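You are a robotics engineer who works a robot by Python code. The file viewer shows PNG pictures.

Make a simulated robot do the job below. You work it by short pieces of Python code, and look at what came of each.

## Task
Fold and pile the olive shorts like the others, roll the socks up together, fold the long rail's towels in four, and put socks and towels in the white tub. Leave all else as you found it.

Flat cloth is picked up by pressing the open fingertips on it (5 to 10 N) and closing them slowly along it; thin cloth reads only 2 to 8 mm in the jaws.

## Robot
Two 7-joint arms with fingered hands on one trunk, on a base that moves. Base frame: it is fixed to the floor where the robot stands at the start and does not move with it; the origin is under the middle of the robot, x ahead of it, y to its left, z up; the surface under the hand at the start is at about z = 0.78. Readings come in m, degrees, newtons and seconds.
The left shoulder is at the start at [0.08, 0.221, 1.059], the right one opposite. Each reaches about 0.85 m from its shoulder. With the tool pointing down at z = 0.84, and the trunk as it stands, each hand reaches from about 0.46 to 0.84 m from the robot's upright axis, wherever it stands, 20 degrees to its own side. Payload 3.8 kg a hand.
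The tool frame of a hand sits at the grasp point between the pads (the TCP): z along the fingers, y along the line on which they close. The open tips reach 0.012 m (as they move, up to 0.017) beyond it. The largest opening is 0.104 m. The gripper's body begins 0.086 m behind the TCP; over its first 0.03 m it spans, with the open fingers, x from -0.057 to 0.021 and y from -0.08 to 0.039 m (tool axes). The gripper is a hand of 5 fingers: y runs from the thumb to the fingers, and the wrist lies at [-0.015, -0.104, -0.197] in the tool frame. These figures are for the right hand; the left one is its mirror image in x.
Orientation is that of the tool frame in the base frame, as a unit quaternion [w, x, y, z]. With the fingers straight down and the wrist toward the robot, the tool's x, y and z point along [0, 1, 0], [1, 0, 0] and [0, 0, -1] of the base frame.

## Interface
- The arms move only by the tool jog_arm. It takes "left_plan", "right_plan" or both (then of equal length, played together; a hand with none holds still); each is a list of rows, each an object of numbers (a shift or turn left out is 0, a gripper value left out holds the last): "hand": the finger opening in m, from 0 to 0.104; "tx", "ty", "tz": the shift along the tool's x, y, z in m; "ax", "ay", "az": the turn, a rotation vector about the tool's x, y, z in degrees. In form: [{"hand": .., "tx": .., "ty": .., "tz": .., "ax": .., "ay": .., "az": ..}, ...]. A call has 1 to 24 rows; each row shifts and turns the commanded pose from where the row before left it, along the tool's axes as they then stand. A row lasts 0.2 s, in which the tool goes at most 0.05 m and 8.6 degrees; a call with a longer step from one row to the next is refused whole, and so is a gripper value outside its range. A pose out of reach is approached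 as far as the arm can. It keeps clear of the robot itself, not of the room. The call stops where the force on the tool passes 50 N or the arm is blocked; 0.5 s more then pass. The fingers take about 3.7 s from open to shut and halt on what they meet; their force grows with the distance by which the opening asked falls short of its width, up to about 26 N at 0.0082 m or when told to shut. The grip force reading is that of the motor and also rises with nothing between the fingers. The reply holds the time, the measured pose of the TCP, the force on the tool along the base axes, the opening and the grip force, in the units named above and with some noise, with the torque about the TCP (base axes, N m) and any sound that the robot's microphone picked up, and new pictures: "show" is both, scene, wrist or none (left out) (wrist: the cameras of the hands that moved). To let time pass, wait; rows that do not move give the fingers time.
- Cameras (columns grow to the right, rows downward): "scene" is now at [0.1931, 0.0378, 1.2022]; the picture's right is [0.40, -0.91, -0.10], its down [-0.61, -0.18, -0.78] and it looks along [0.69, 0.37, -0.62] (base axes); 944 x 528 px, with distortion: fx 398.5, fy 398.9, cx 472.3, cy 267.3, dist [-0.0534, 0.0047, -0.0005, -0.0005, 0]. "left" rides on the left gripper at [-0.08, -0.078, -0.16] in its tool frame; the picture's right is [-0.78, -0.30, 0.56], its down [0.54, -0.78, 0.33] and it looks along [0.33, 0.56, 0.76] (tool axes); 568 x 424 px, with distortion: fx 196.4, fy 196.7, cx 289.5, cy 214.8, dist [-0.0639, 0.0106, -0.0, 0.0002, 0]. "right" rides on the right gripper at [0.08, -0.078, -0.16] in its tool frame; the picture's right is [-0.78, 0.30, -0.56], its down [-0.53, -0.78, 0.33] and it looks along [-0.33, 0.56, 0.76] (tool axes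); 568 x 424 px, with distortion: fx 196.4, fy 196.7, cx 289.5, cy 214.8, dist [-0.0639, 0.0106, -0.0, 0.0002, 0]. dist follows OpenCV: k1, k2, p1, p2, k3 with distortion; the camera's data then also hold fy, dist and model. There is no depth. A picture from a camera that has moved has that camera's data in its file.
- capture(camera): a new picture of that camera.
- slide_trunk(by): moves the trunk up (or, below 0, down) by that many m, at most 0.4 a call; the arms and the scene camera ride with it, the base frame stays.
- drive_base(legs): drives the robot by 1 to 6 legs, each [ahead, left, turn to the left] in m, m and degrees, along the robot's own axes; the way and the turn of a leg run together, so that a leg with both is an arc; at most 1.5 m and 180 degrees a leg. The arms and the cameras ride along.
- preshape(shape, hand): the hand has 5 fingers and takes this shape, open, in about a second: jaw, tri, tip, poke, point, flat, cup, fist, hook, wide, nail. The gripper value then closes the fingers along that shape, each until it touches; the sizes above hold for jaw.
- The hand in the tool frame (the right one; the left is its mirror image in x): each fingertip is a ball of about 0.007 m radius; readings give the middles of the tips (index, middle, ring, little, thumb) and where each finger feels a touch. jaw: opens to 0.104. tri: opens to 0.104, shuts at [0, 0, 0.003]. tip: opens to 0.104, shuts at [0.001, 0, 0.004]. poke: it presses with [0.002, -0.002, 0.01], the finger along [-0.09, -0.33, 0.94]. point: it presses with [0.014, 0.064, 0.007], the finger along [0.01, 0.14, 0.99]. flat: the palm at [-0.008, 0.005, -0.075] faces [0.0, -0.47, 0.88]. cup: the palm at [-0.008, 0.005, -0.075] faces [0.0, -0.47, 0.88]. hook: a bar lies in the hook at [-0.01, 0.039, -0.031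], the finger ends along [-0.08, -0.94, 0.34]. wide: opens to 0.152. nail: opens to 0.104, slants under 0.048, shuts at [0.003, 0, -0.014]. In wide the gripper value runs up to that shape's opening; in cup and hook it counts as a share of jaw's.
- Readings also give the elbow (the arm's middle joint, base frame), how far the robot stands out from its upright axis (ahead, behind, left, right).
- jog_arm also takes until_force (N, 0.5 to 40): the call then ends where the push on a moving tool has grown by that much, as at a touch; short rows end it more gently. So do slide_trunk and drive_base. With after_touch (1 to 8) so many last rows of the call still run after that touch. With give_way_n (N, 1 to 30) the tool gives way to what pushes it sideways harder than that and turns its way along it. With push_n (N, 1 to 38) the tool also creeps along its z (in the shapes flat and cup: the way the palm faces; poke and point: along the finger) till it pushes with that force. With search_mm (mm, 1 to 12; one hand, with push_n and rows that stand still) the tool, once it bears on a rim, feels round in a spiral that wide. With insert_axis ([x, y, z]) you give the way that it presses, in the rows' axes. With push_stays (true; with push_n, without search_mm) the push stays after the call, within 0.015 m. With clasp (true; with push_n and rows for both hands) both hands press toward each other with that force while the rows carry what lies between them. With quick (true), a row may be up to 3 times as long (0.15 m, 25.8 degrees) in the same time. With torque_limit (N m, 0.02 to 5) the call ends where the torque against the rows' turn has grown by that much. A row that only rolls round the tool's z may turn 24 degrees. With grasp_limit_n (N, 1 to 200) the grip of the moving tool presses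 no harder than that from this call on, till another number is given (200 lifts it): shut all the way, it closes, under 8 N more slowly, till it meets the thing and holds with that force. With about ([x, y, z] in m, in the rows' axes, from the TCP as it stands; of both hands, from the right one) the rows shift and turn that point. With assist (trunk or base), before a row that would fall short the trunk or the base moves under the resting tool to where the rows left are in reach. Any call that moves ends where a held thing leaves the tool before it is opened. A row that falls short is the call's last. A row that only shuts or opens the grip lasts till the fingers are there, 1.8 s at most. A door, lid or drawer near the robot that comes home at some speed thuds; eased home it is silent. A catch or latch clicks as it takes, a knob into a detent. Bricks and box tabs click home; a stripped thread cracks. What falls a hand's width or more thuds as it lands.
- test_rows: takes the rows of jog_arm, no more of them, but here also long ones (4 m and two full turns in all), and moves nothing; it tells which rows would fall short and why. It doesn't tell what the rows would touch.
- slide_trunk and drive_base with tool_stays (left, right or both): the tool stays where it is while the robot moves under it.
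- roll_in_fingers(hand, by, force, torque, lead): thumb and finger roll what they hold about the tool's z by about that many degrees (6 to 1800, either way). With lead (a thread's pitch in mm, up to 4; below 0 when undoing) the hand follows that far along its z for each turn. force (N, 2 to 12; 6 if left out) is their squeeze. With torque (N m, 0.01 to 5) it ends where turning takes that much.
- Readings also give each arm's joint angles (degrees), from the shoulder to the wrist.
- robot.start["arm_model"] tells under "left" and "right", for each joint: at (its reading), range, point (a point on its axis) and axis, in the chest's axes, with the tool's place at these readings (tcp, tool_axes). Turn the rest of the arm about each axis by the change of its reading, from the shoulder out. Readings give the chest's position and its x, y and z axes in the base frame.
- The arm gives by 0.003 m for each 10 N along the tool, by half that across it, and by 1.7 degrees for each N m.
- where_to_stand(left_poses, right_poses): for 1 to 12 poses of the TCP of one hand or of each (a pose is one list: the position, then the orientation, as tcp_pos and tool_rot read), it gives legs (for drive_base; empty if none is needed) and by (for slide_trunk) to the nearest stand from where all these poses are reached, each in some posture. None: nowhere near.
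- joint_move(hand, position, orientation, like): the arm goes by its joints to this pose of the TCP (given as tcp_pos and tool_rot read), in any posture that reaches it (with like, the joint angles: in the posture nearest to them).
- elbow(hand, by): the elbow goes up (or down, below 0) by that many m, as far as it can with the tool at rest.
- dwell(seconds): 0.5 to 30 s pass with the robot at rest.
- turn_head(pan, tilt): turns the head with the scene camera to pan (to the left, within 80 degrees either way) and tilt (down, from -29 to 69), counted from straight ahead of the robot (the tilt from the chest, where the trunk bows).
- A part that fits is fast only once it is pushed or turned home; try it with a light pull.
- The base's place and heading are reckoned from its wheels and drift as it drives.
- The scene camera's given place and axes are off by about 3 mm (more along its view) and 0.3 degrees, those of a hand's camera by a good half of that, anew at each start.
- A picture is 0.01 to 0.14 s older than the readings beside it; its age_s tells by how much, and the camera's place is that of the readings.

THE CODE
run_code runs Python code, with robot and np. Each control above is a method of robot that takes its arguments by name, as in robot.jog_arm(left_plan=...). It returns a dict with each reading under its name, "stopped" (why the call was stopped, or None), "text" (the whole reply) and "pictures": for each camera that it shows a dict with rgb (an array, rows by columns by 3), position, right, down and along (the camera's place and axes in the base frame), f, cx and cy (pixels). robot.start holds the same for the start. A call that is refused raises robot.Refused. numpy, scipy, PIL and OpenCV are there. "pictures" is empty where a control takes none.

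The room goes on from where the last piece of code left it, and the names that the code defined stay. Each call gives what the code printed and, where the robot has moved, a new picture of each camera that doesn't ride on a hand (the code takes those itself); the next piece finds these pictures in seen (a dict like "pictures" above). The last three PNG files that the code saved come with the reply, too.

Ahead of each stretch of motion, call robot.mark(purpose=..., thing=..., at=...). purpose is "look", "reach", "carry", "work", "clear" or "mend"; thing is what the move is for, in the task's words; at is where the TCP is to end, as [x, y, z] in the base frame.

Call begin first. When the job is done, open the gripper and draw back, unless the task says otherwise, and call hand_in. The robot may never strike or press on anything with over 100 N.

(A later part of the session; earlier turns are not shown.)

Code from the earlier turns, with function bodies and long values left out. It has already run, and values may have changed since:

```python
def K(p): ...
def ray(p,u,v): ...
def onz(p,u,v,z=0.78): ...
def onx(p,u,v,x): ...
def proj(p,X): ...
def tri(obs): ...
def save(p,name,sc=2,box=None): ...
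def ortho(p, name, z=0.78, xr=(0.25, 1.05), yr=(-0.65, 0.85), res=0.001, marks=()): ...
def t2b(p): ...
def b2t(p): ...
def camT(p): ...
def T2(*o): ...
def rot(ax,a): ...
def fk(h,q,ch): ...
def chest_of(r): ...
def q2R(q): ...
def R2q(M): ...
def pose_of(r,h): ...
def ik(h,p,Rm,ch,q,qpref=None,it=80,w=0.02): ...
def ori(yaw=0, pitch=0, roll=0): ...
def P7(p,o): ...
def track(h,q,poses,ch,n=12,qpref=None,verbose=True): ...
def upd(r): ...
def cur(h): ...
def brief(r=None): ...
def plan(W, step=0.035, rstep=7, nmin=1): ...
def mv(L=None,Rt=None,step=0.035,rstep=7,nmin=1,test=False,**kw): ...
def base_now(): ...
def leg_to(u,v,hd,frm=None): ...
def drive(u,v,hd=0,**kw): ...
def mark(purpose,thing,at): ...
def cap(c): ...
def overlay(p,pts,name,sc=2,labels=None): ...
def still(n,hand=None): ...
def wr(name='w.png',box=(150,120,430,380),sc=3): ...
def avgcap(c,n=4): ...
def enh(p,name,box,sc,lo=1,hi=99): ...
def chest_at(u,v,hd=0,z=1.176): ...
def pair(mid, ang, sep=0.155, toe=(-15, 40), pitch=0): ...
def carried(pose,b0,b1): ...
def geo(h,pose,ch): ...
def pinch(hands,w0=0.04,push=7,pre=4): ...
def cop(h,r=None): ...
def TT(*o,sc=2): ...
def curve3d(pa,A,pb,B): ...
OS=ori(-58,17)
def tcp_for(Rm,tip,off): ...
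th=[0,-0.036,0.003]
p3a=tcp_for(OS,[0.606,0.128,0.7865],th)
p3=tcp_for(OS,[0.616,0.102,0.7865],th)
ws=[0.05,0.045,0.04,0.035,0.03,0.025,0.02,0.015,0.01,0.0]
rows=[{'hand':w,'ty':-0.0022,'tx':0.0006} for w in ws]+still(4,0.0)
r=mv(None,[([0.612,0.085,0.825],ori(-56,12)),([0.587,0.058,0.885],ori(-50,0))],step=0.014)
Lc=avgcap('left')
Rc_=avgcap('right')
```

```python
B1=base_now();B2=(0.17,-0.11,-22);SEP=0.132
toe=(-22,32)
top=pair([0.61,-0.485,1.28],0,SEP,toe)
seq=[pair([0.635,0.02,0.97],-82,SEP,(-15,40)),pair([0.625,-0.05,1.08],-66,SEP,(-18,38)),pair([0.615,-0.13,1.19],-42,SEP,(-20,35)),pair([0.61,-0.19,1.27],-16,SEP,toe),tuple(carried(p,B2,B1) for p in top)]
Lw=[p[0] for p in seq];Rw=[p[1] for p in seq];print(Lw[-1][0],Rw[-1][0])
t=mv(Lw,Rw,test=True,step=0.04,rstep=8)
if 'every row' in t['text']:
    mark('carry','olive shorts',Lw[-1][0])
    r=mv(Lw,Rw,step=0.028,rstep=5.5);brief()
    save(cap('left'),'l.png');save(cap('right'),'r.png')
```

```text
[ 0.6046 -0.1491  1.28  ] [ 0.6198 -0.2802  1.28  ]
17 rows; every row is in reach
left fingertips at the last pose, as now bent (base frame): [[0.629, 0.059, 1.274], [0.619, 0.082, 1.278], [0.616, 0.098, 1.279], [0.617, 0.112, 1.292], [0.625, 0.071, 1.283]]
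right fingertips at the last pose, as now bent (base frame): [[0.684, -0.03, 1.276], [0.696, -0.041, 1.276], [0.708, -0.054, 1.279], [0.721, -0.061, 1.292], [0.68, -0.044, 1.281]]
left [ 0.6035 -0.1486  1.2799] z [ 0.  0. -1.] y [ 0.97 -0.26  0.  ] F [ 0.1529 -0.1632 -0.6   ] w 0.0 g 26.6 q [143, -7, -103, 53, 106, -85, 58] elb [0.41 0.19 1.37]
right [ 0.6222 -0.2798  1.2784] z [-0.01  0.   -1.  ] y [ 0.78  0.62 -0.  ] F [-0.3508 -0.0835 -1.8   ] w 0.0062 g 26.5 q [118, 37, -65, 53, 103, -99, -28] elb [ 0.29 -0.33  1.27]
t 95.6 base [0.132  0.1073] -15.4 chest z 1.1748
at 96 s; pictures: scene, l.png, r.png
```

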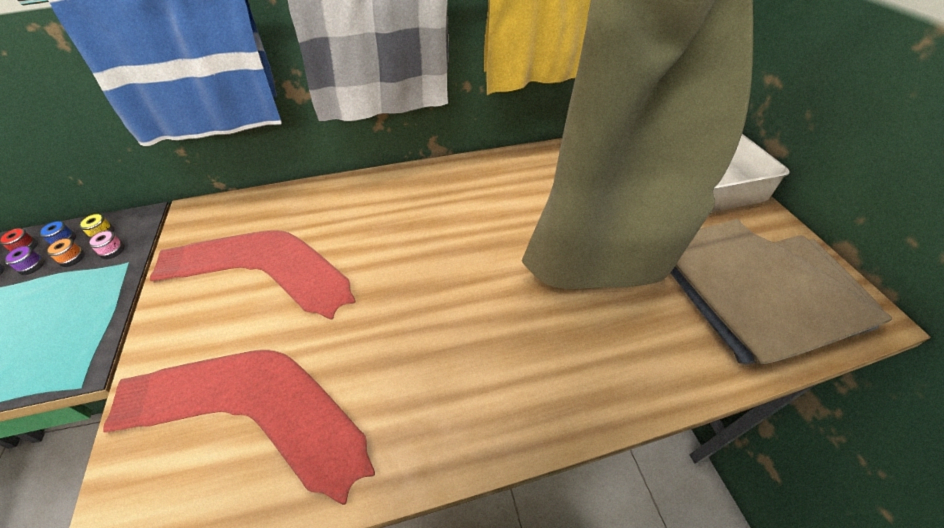

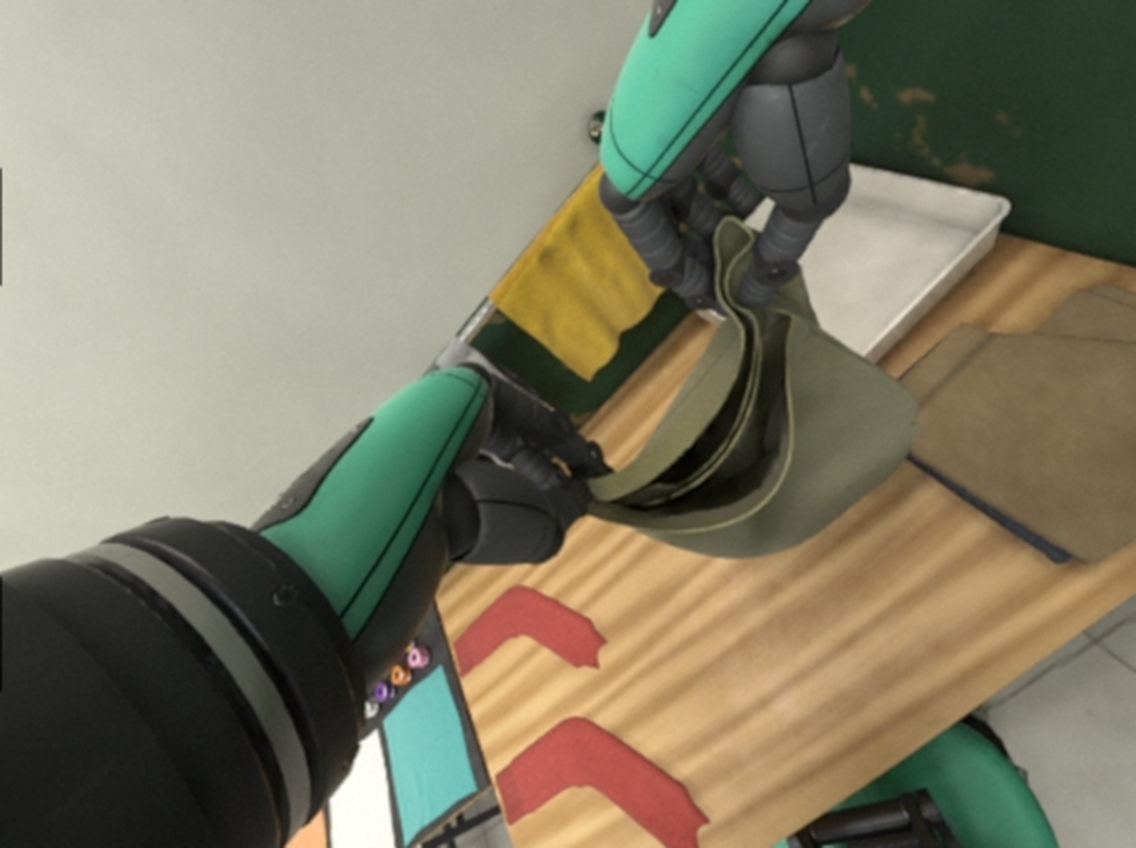

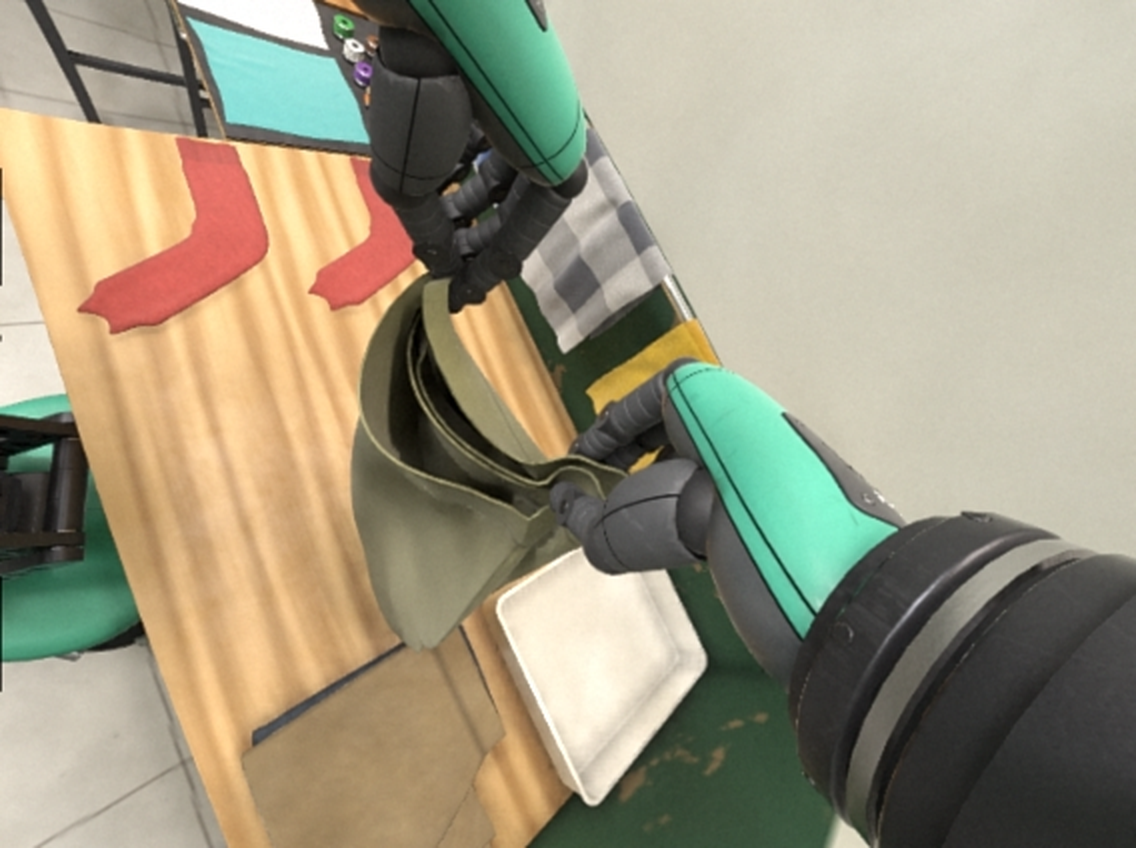

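```python
Lc=avgcap('left');Rc_=avgcap('right');S=avgcap('scene')
print('hip');TT((Lc,918,420),(Rc_,420,645))
for px in[(523,262),(545,286),(600,289),(665,281),(700,228),(716,190),(752,60),(580,70),(590,0)]:
    print(px,onx(S,*px,0.56),onx(S,*px,0.62))
enh(S,'s.png',(480,0,800,320),4);enh(Lc,'l.png',(270,80,490,300),5);enh(Rc_,'r.png',(150,120,370,340),5)
```

```text
hip
   [ 0.5729 -0.3486  1.0365] [[-0.8, -0.5], [-0.7, 0.5]]
(523, 262) [ 0.56   -0.0772  0.9408] [ 0.62   -0.1068  0.868 ]
(545, 286) [ 0.56   -0.115   0.8812] [ 0.62   -0.1521  0.7965]
(600, 289) [ 0.56   -0.208   0.8429] [ 0.62   -0.2639  0.7505]
(665, 281) [ 0.56   -0.3282  0.8221] [ 0.62   -0.4082  0.7254]
(700, 228) [ 0.56   -0.338   0.9335] [ 0.62   -0.4201  0.8593]
(716, 190) [ 0.56   -0.3286  1.0005] [ 0.62   -0.4087  0.9398]
(752, 60) [ 0.56   -0.2847  1.1613] [ 0.62   -0.356   1.1329]
(580, 70) [ 0.56   -0.1046  1.1673] [ 0.62   -0.1397  1.1402]
(590, 0) [ 0.56   -0.1022  1.2184] [ 0.62   -0.1367  1.2015]
at 101 s; pictures: s.png, l.png, r.png
```

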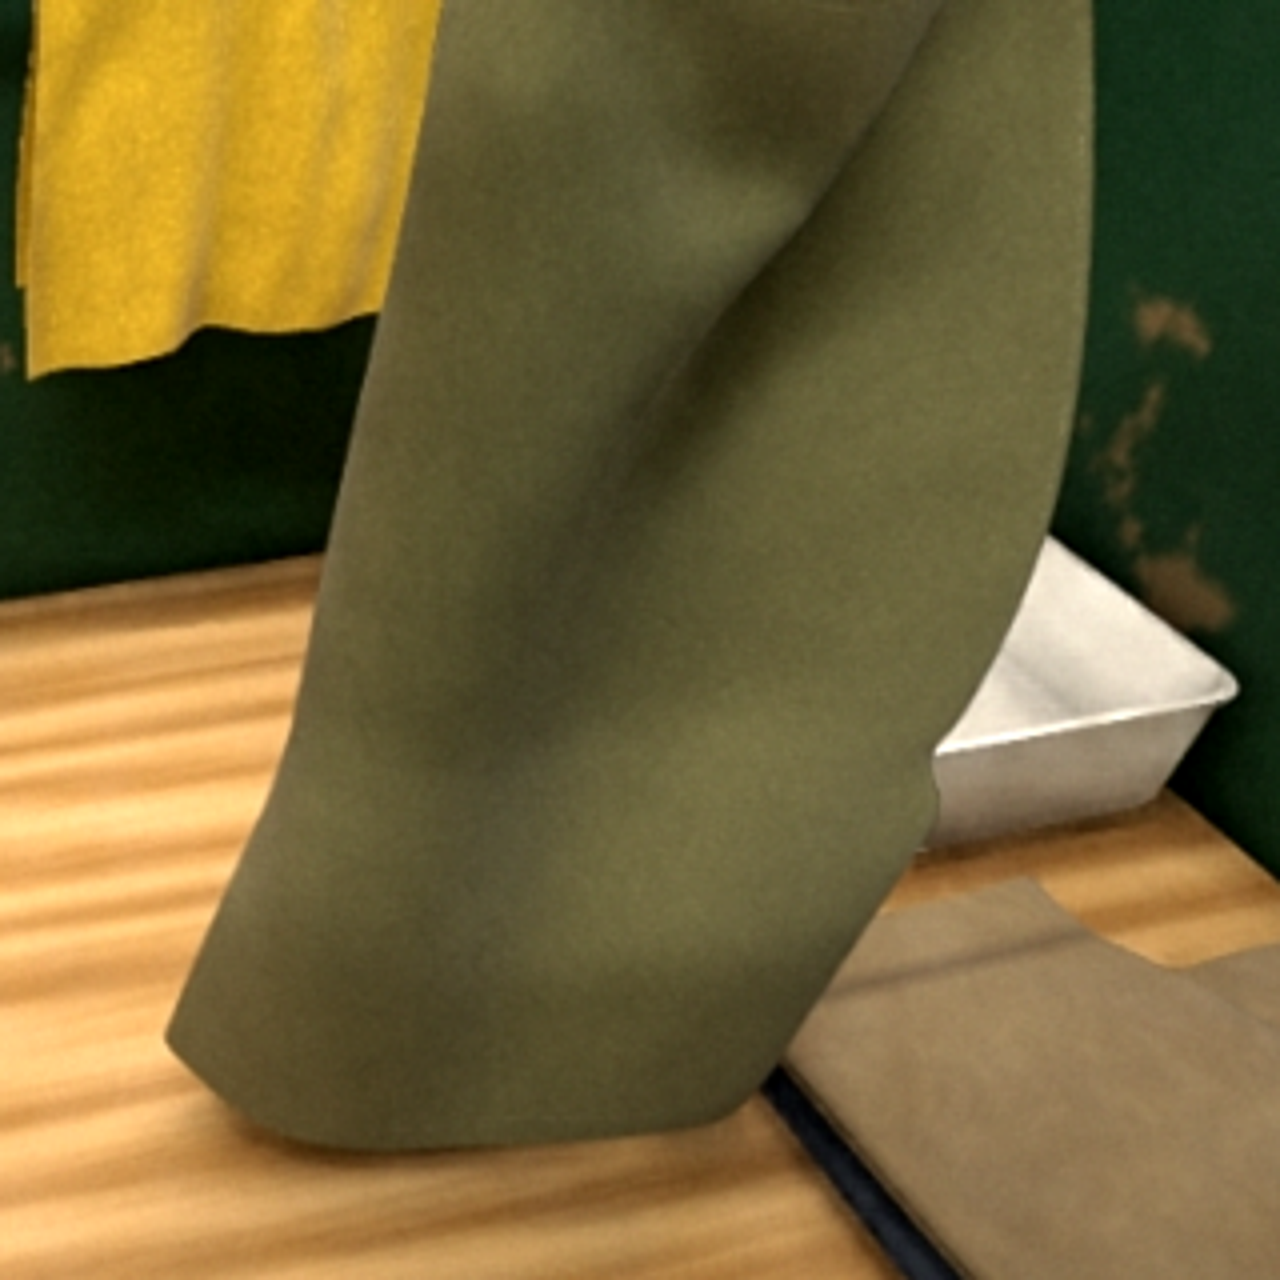

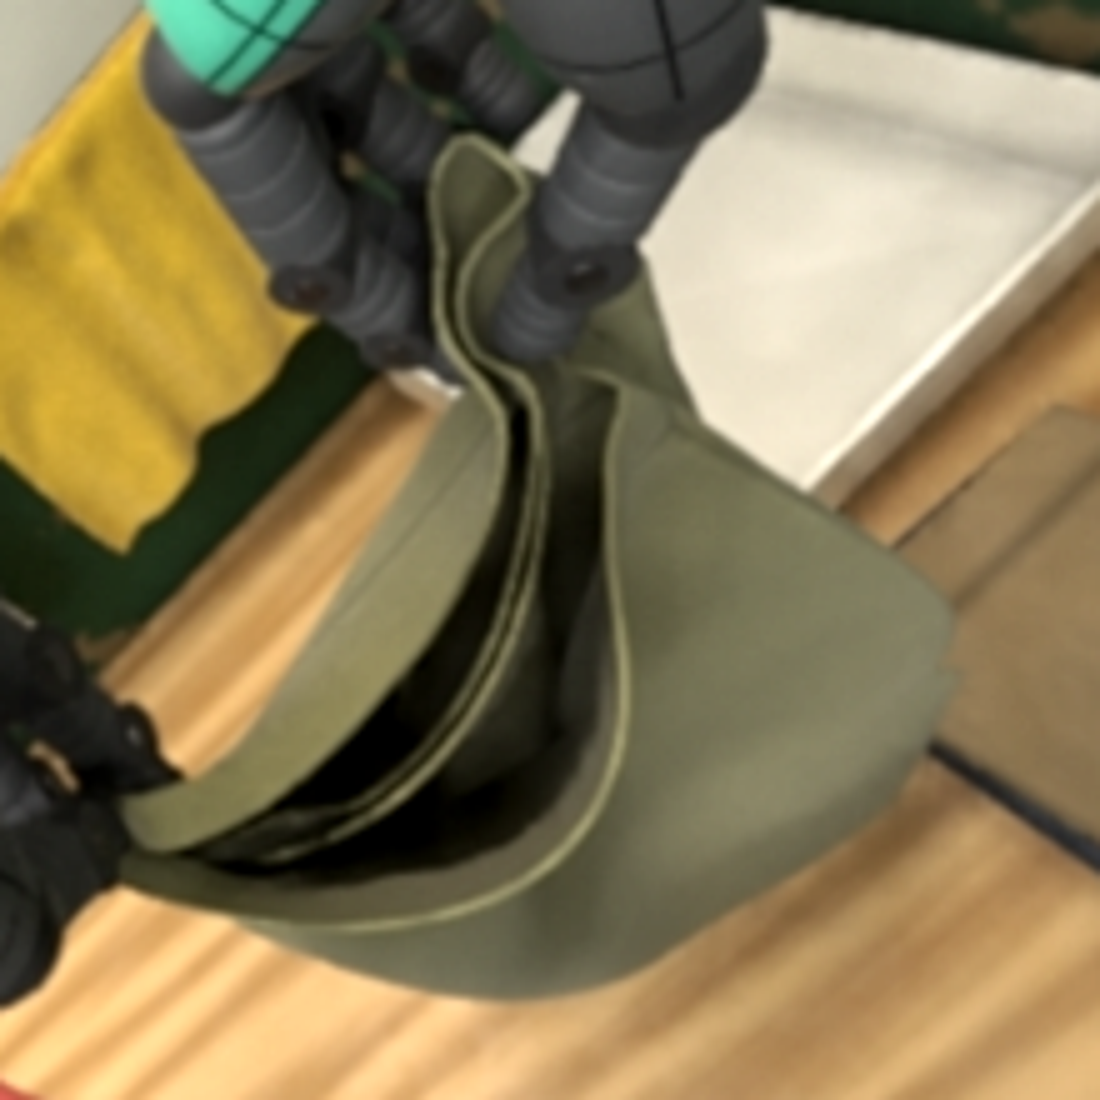

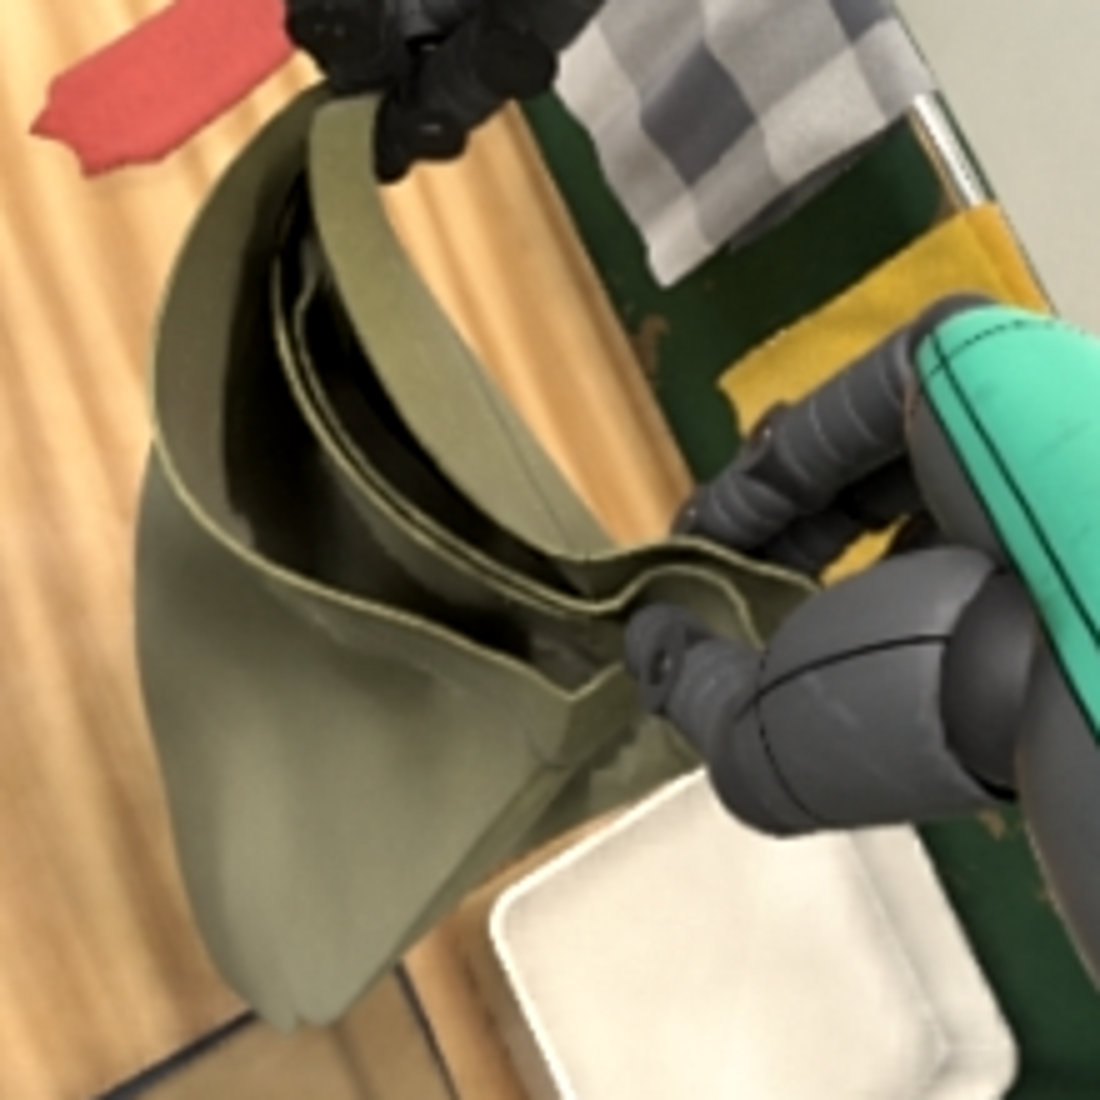

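```python
pl,Rl=cur('left');pr,Rr=cur('right')
Lw=[(pl+[0,0.002,0.025],Rl)];Rw=[(pr+[-0.005,-0.002,0.045],Rr)]
t=mv(Lw,Rw,test=True)
if 'every row' in t['text']:
    mark('carry','olive shorts',[0.61,-0.42,1.305])
    r=mv(Lw,Rw,step=0.012)
    r=drive(0.172,-0.112,-22);brief()
    save(cap('left'),'l.png');save(cap('right'),'r.png')
```

```text
2 rows; every row is in reach
left fingertips at the last pose, as now bent (base frame): [[0.628, 0.061, 1.299], [0.619, 0.084, 1.302], [0.615, 0.1, 1.303], [0.615, 0.114, 1.316], [0.625, 0.073, 1.307]]
right fingertips at the last pose, as now bent (base frame): [[0.681, -0.035, 1.32], [0.691, -0.047, 1.322], [0.703, -0.058, 1.324], [0.717, -0.065, 1.337], [0.675, -0.047, 1.326]]
left [ 0.6079 -0.4206  1.3053] z [-0. -0. -1.] y [ 0.92 -0.38  0.  ] F [ 0.0347  0.0938 -0.2   ] w 0.0 g 26.0 q [141, -9, -95, 46, 99, -91, 55] elb [ 0.46 -0.08  1.37]
right [ 0.6053 -0.5563  1.3251] z [-0.  0. -1.] y [ 0.85  0.53 -0.  ] F [ 0.0206  0.6321 -1.7   ] w 0.0062 g 26.3 q [124, 30, -66, 39, 101, -104, -33] elb [ 0.29 -0.54  1.3 ]
t 105.1 base [ 0.1762 -0.1186] -22.4 chest z 1.1744
at 106 s; pictures: scene, l.png, r.png
```

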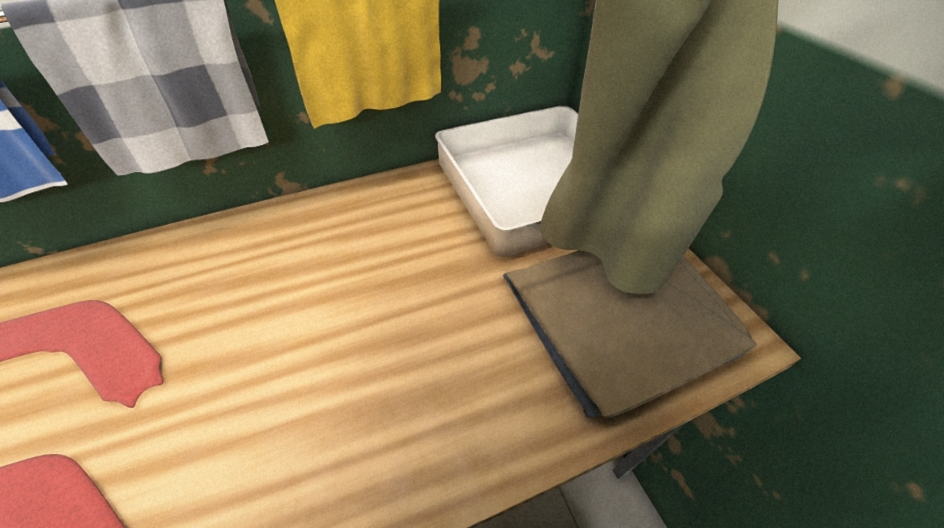

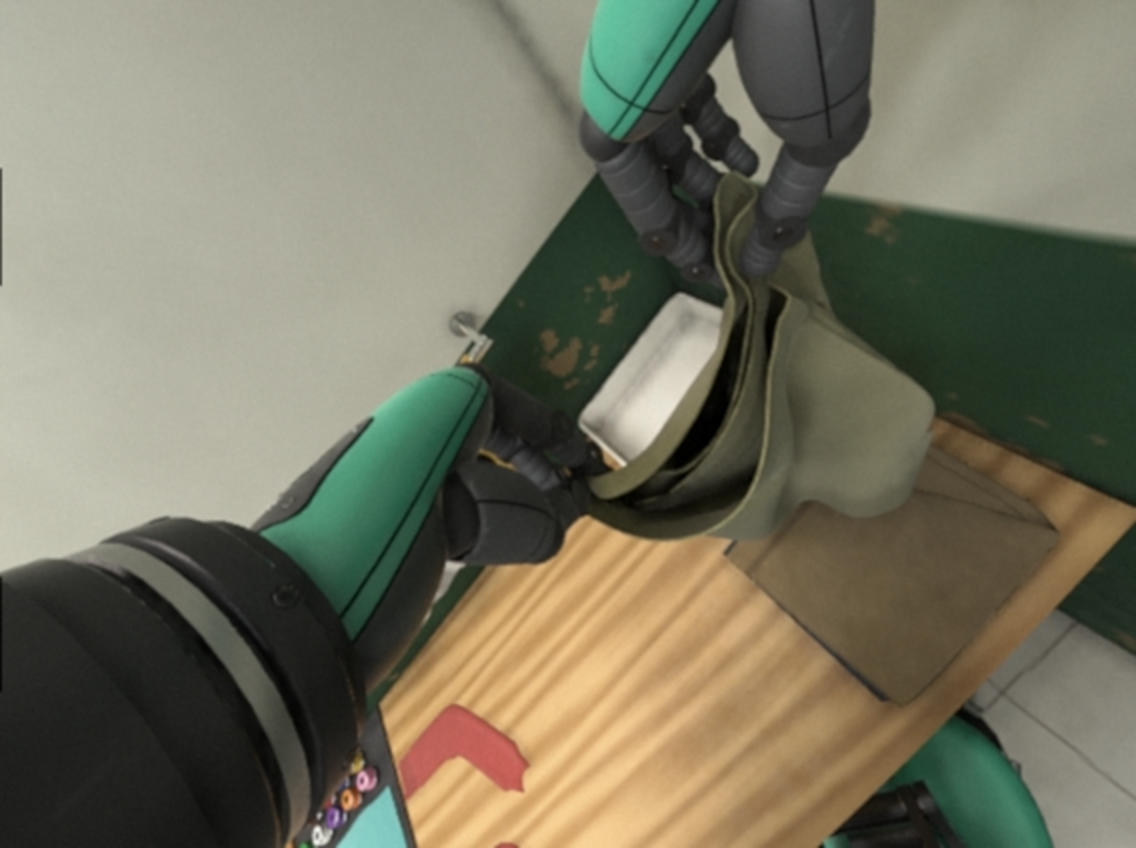

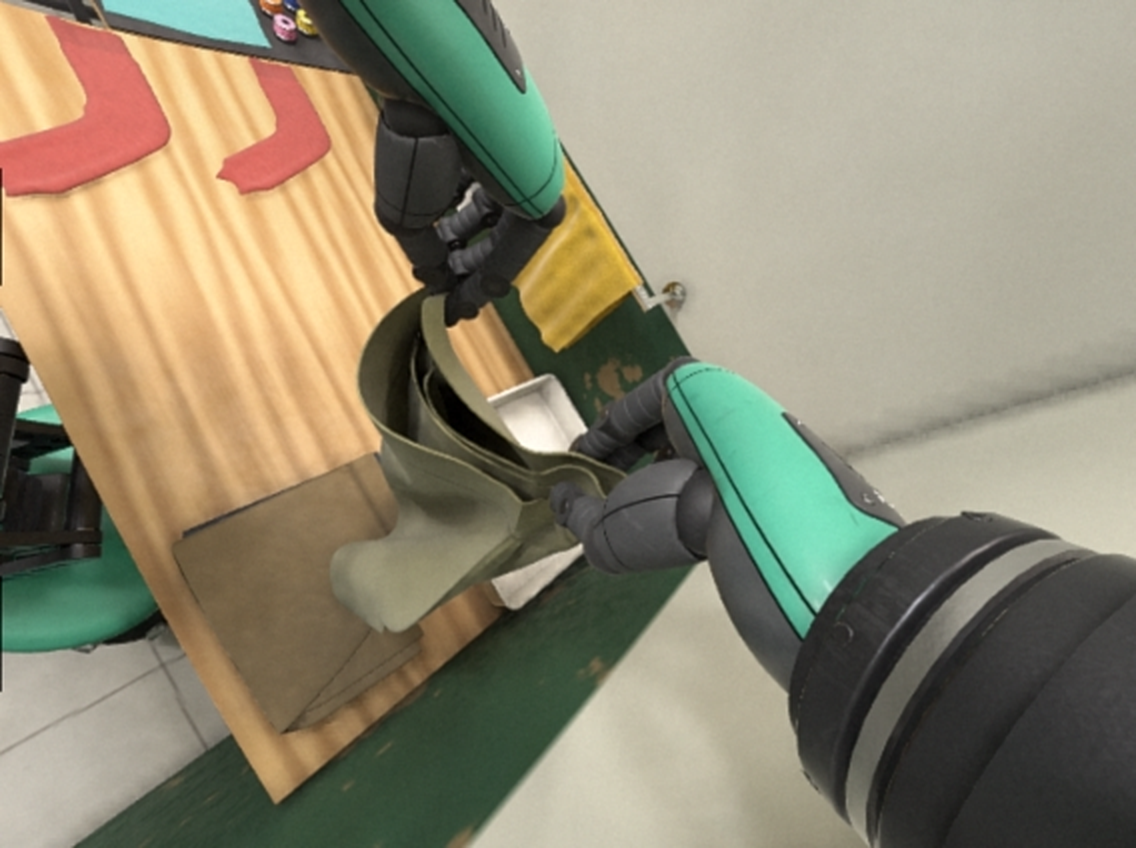

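```python
OLf=ori(-20);ORf=ori(26)
r=mv([([0.63,-0.425,1.302],OLf)],[([0.635,-0.569,1.308],ORf)],step=0.006);brief()
import time;time.sleep(2)
Lc=avgcap('left',2);Rc_=avgcap('right',2);S=avgcap('scene',2)
enh(S,'s.png',(470,0,820,430),3);enh(Lc,'l.png',(270,80,540,360),4);enh(Rc_,'r.png',(70,120,370,400),4)
```

```text
left [ 0.6305 -0.429   1.3002] z [-0.  0. -1.] y [ 0.94 -0.34 -0.  ] F [ 0.289  -1.8129 -0.6   ] w 0.0 g 25.8 q [139, -12, -96, 38, 97, -91, 52] elb [ 0.45 -0.09  1.36]
right [ 0.6359 -0.5724  1.306 ] z [-0.  0. -1.] y [ 0.9   0.44 -0.  ] F [-0.2299  1.6844 -2.1   ] w 0.0062 g 25.7 q [124, 26, -67, 32, 97, -100, -33] elb [ 0.31 -0.53  1.31]
t 111.4 base [ 0.1761 -0.1187] -22.4 chest z 1.1745
at 114 s; pictures: scene, s.png, l.png, r.png
```

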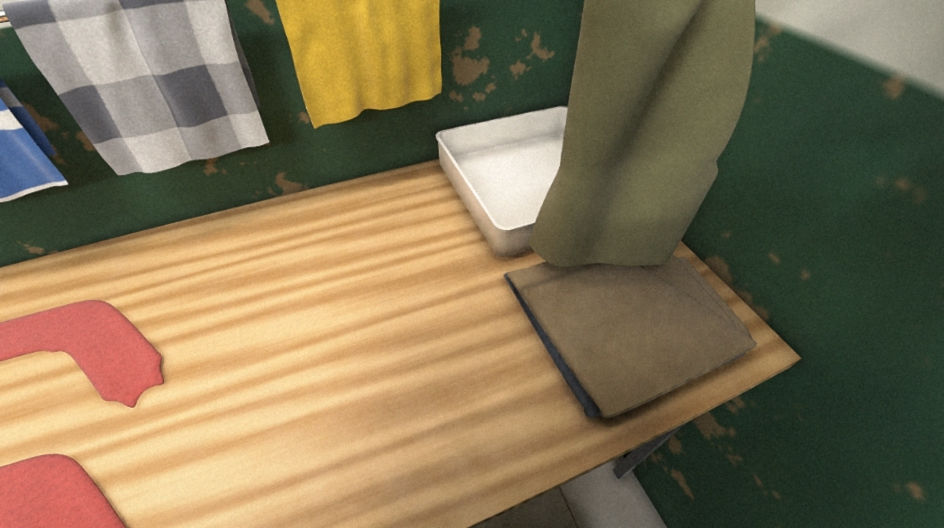

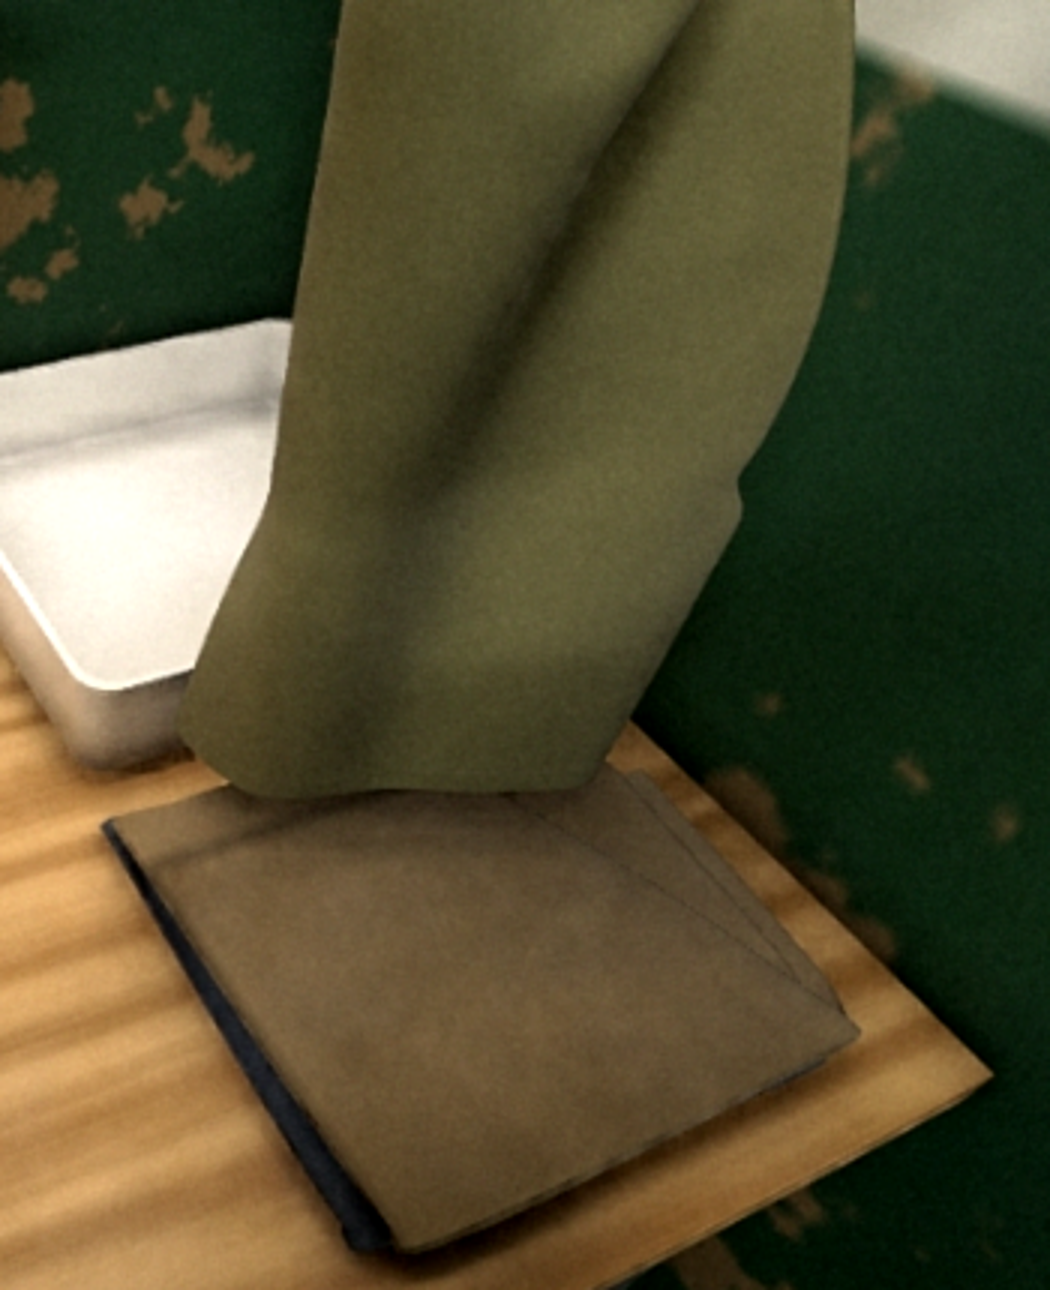

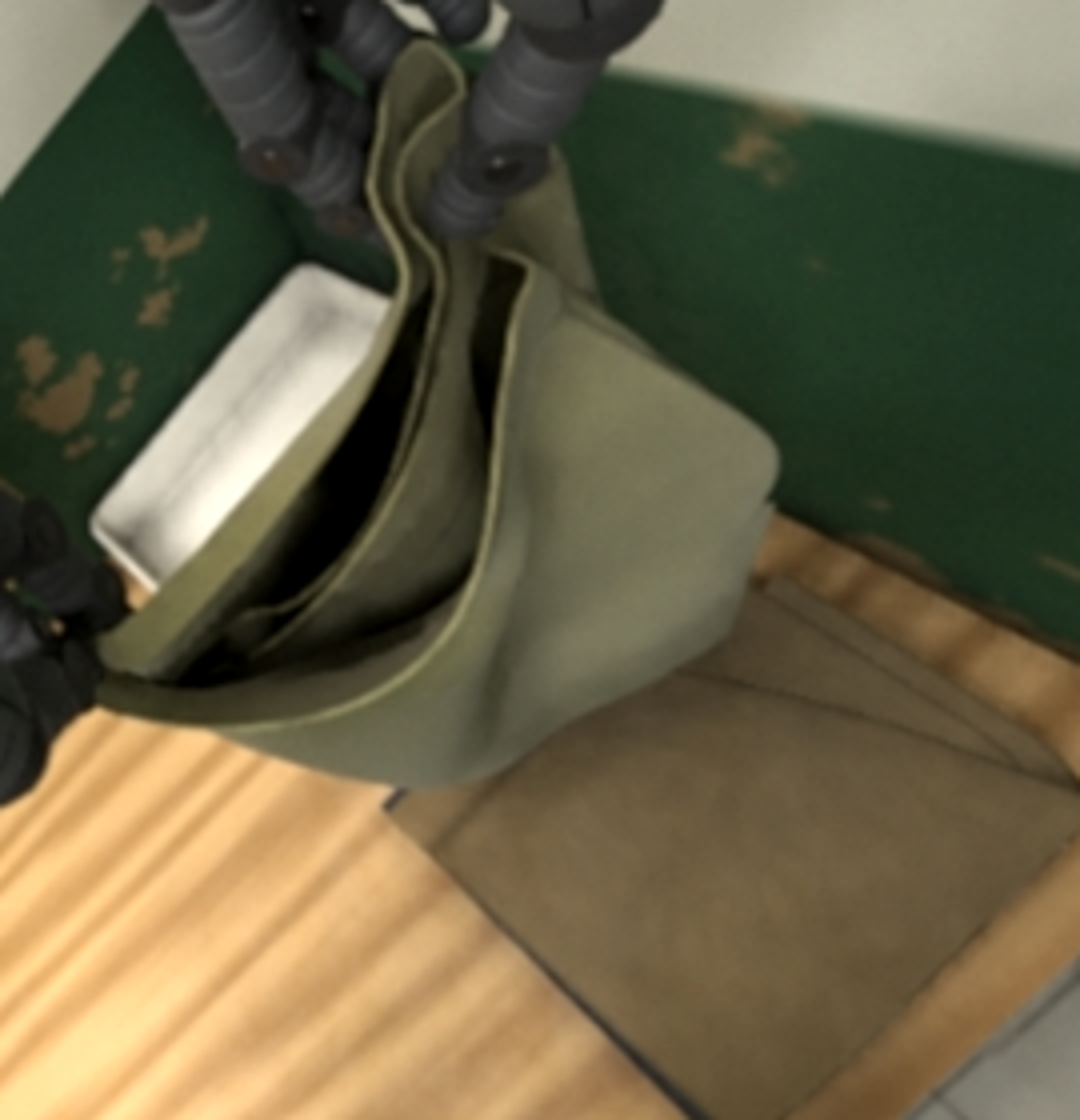

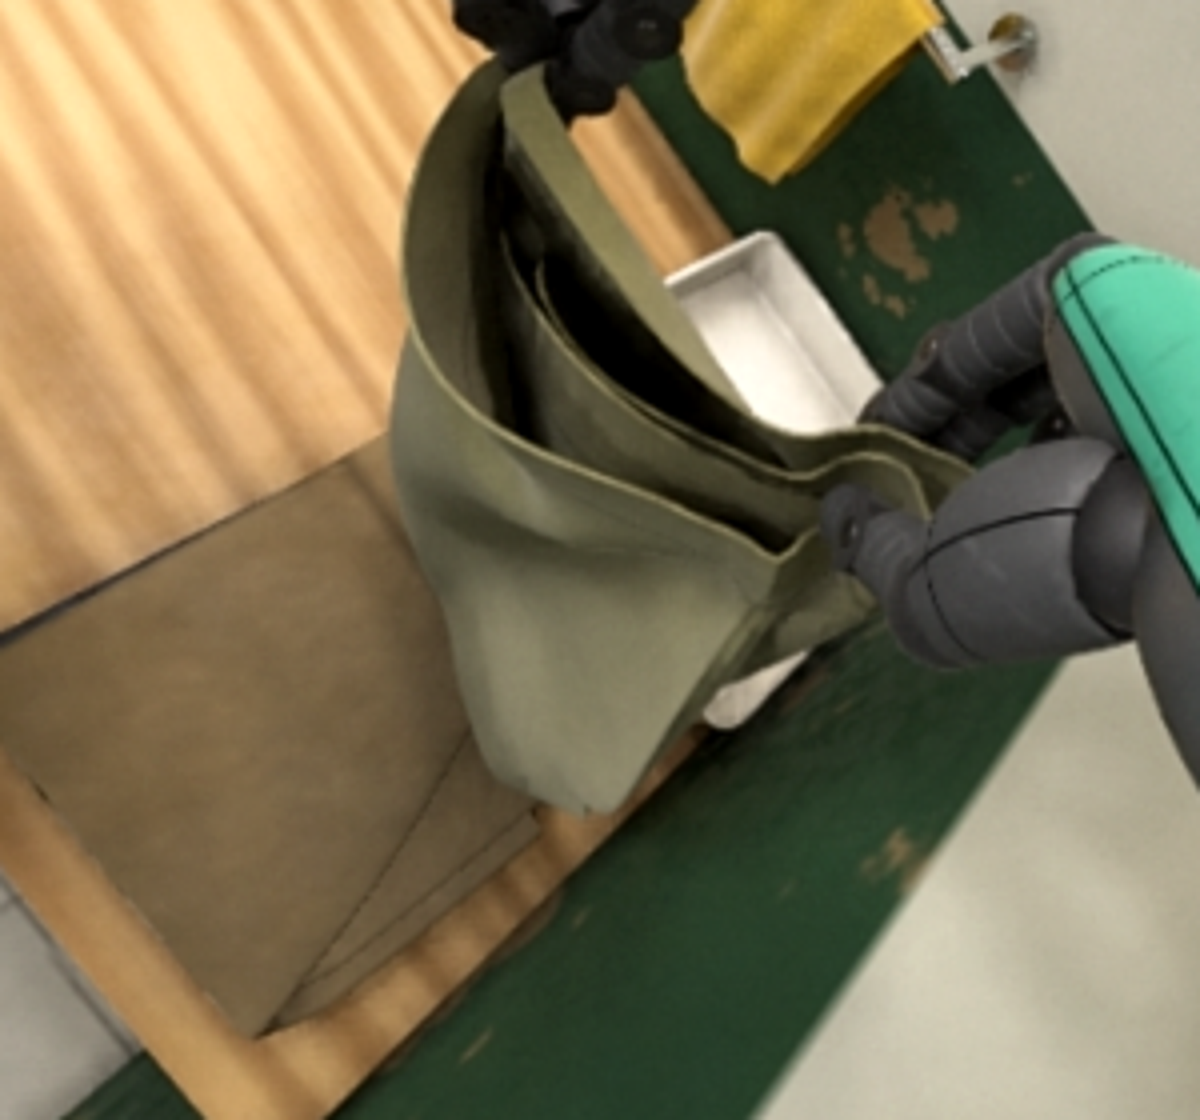

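```python
Lw=[([0.62,-0.447,1.285],OLf),([0.55,-0.44,1.225],OLf)];Rw=[([0.622,-0.587,1.291],ORf),([0.55,-0.58,1.231],ORf)]
Lw2=[([0.395,-0.40,1.075],OLf)];Rw2=[([0.395,-0.54,1.08],ORf)]
t=mv(Lw+Lw2,Rw+Rw2,test=True)
if 'every row' in t['text']:
    mark('work','olive shorts, lay the legs on the pile',[0.395,-0.40,1.075])
    r=mv(Lw,Rw,step=0.014);brief()
    S=avgcap('scene',2);enh(S,'s.png',(470,0,820,430),3);save(cap('left'),'l.png');save(cap('right'),'r.png')
```

```text
11 rows; every row is in reach
left fingertips at the last pose, as now bent (base frame): [[0.52, -0.25, 1.07], [0.512, -0.227, 1.073], [0.51, -0.21, 1.074], [0.511, -0.196, 1.087], [0.518, -0.238, 1.078]]
right fingertips at the last pose, as now bent (base frame): [[0.566, -0.355, 1.075], [0.573, -0.369, 1.077], [0.582, -0.383, 1.079], [0.593, -0.393, 1.092], [0.557, -0.366, 1.081]]
left [ 0.5501 -0.44    1.2253] z [ 0. -0. -1.] y [ 0.94 -0.34  0.  ] F [ 0.1773 -0.3854 -0.5   ] w 0.0 g 26.1 q [136, -6, -92, 67, 93, -90, 75] elb [ 0.48 -0.07  1.35]
right [ 0.5498 -0.5801  1.2319] z [ 0.  0. -1.] y [0.9  0.44 0.  ] F [ 0.1735  0.4689 -1.5   ] w 0.0062 g 26.4 q [110, 56, -63, 78, 105, -94, -19] elb [ 0.2  -0.62  1.23]
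t 117.0 base [ 0.1761 -0.1186] -22.4 chest z 1.1758
at 118 s; pictures: scene, s.png, l.png, r.png
```

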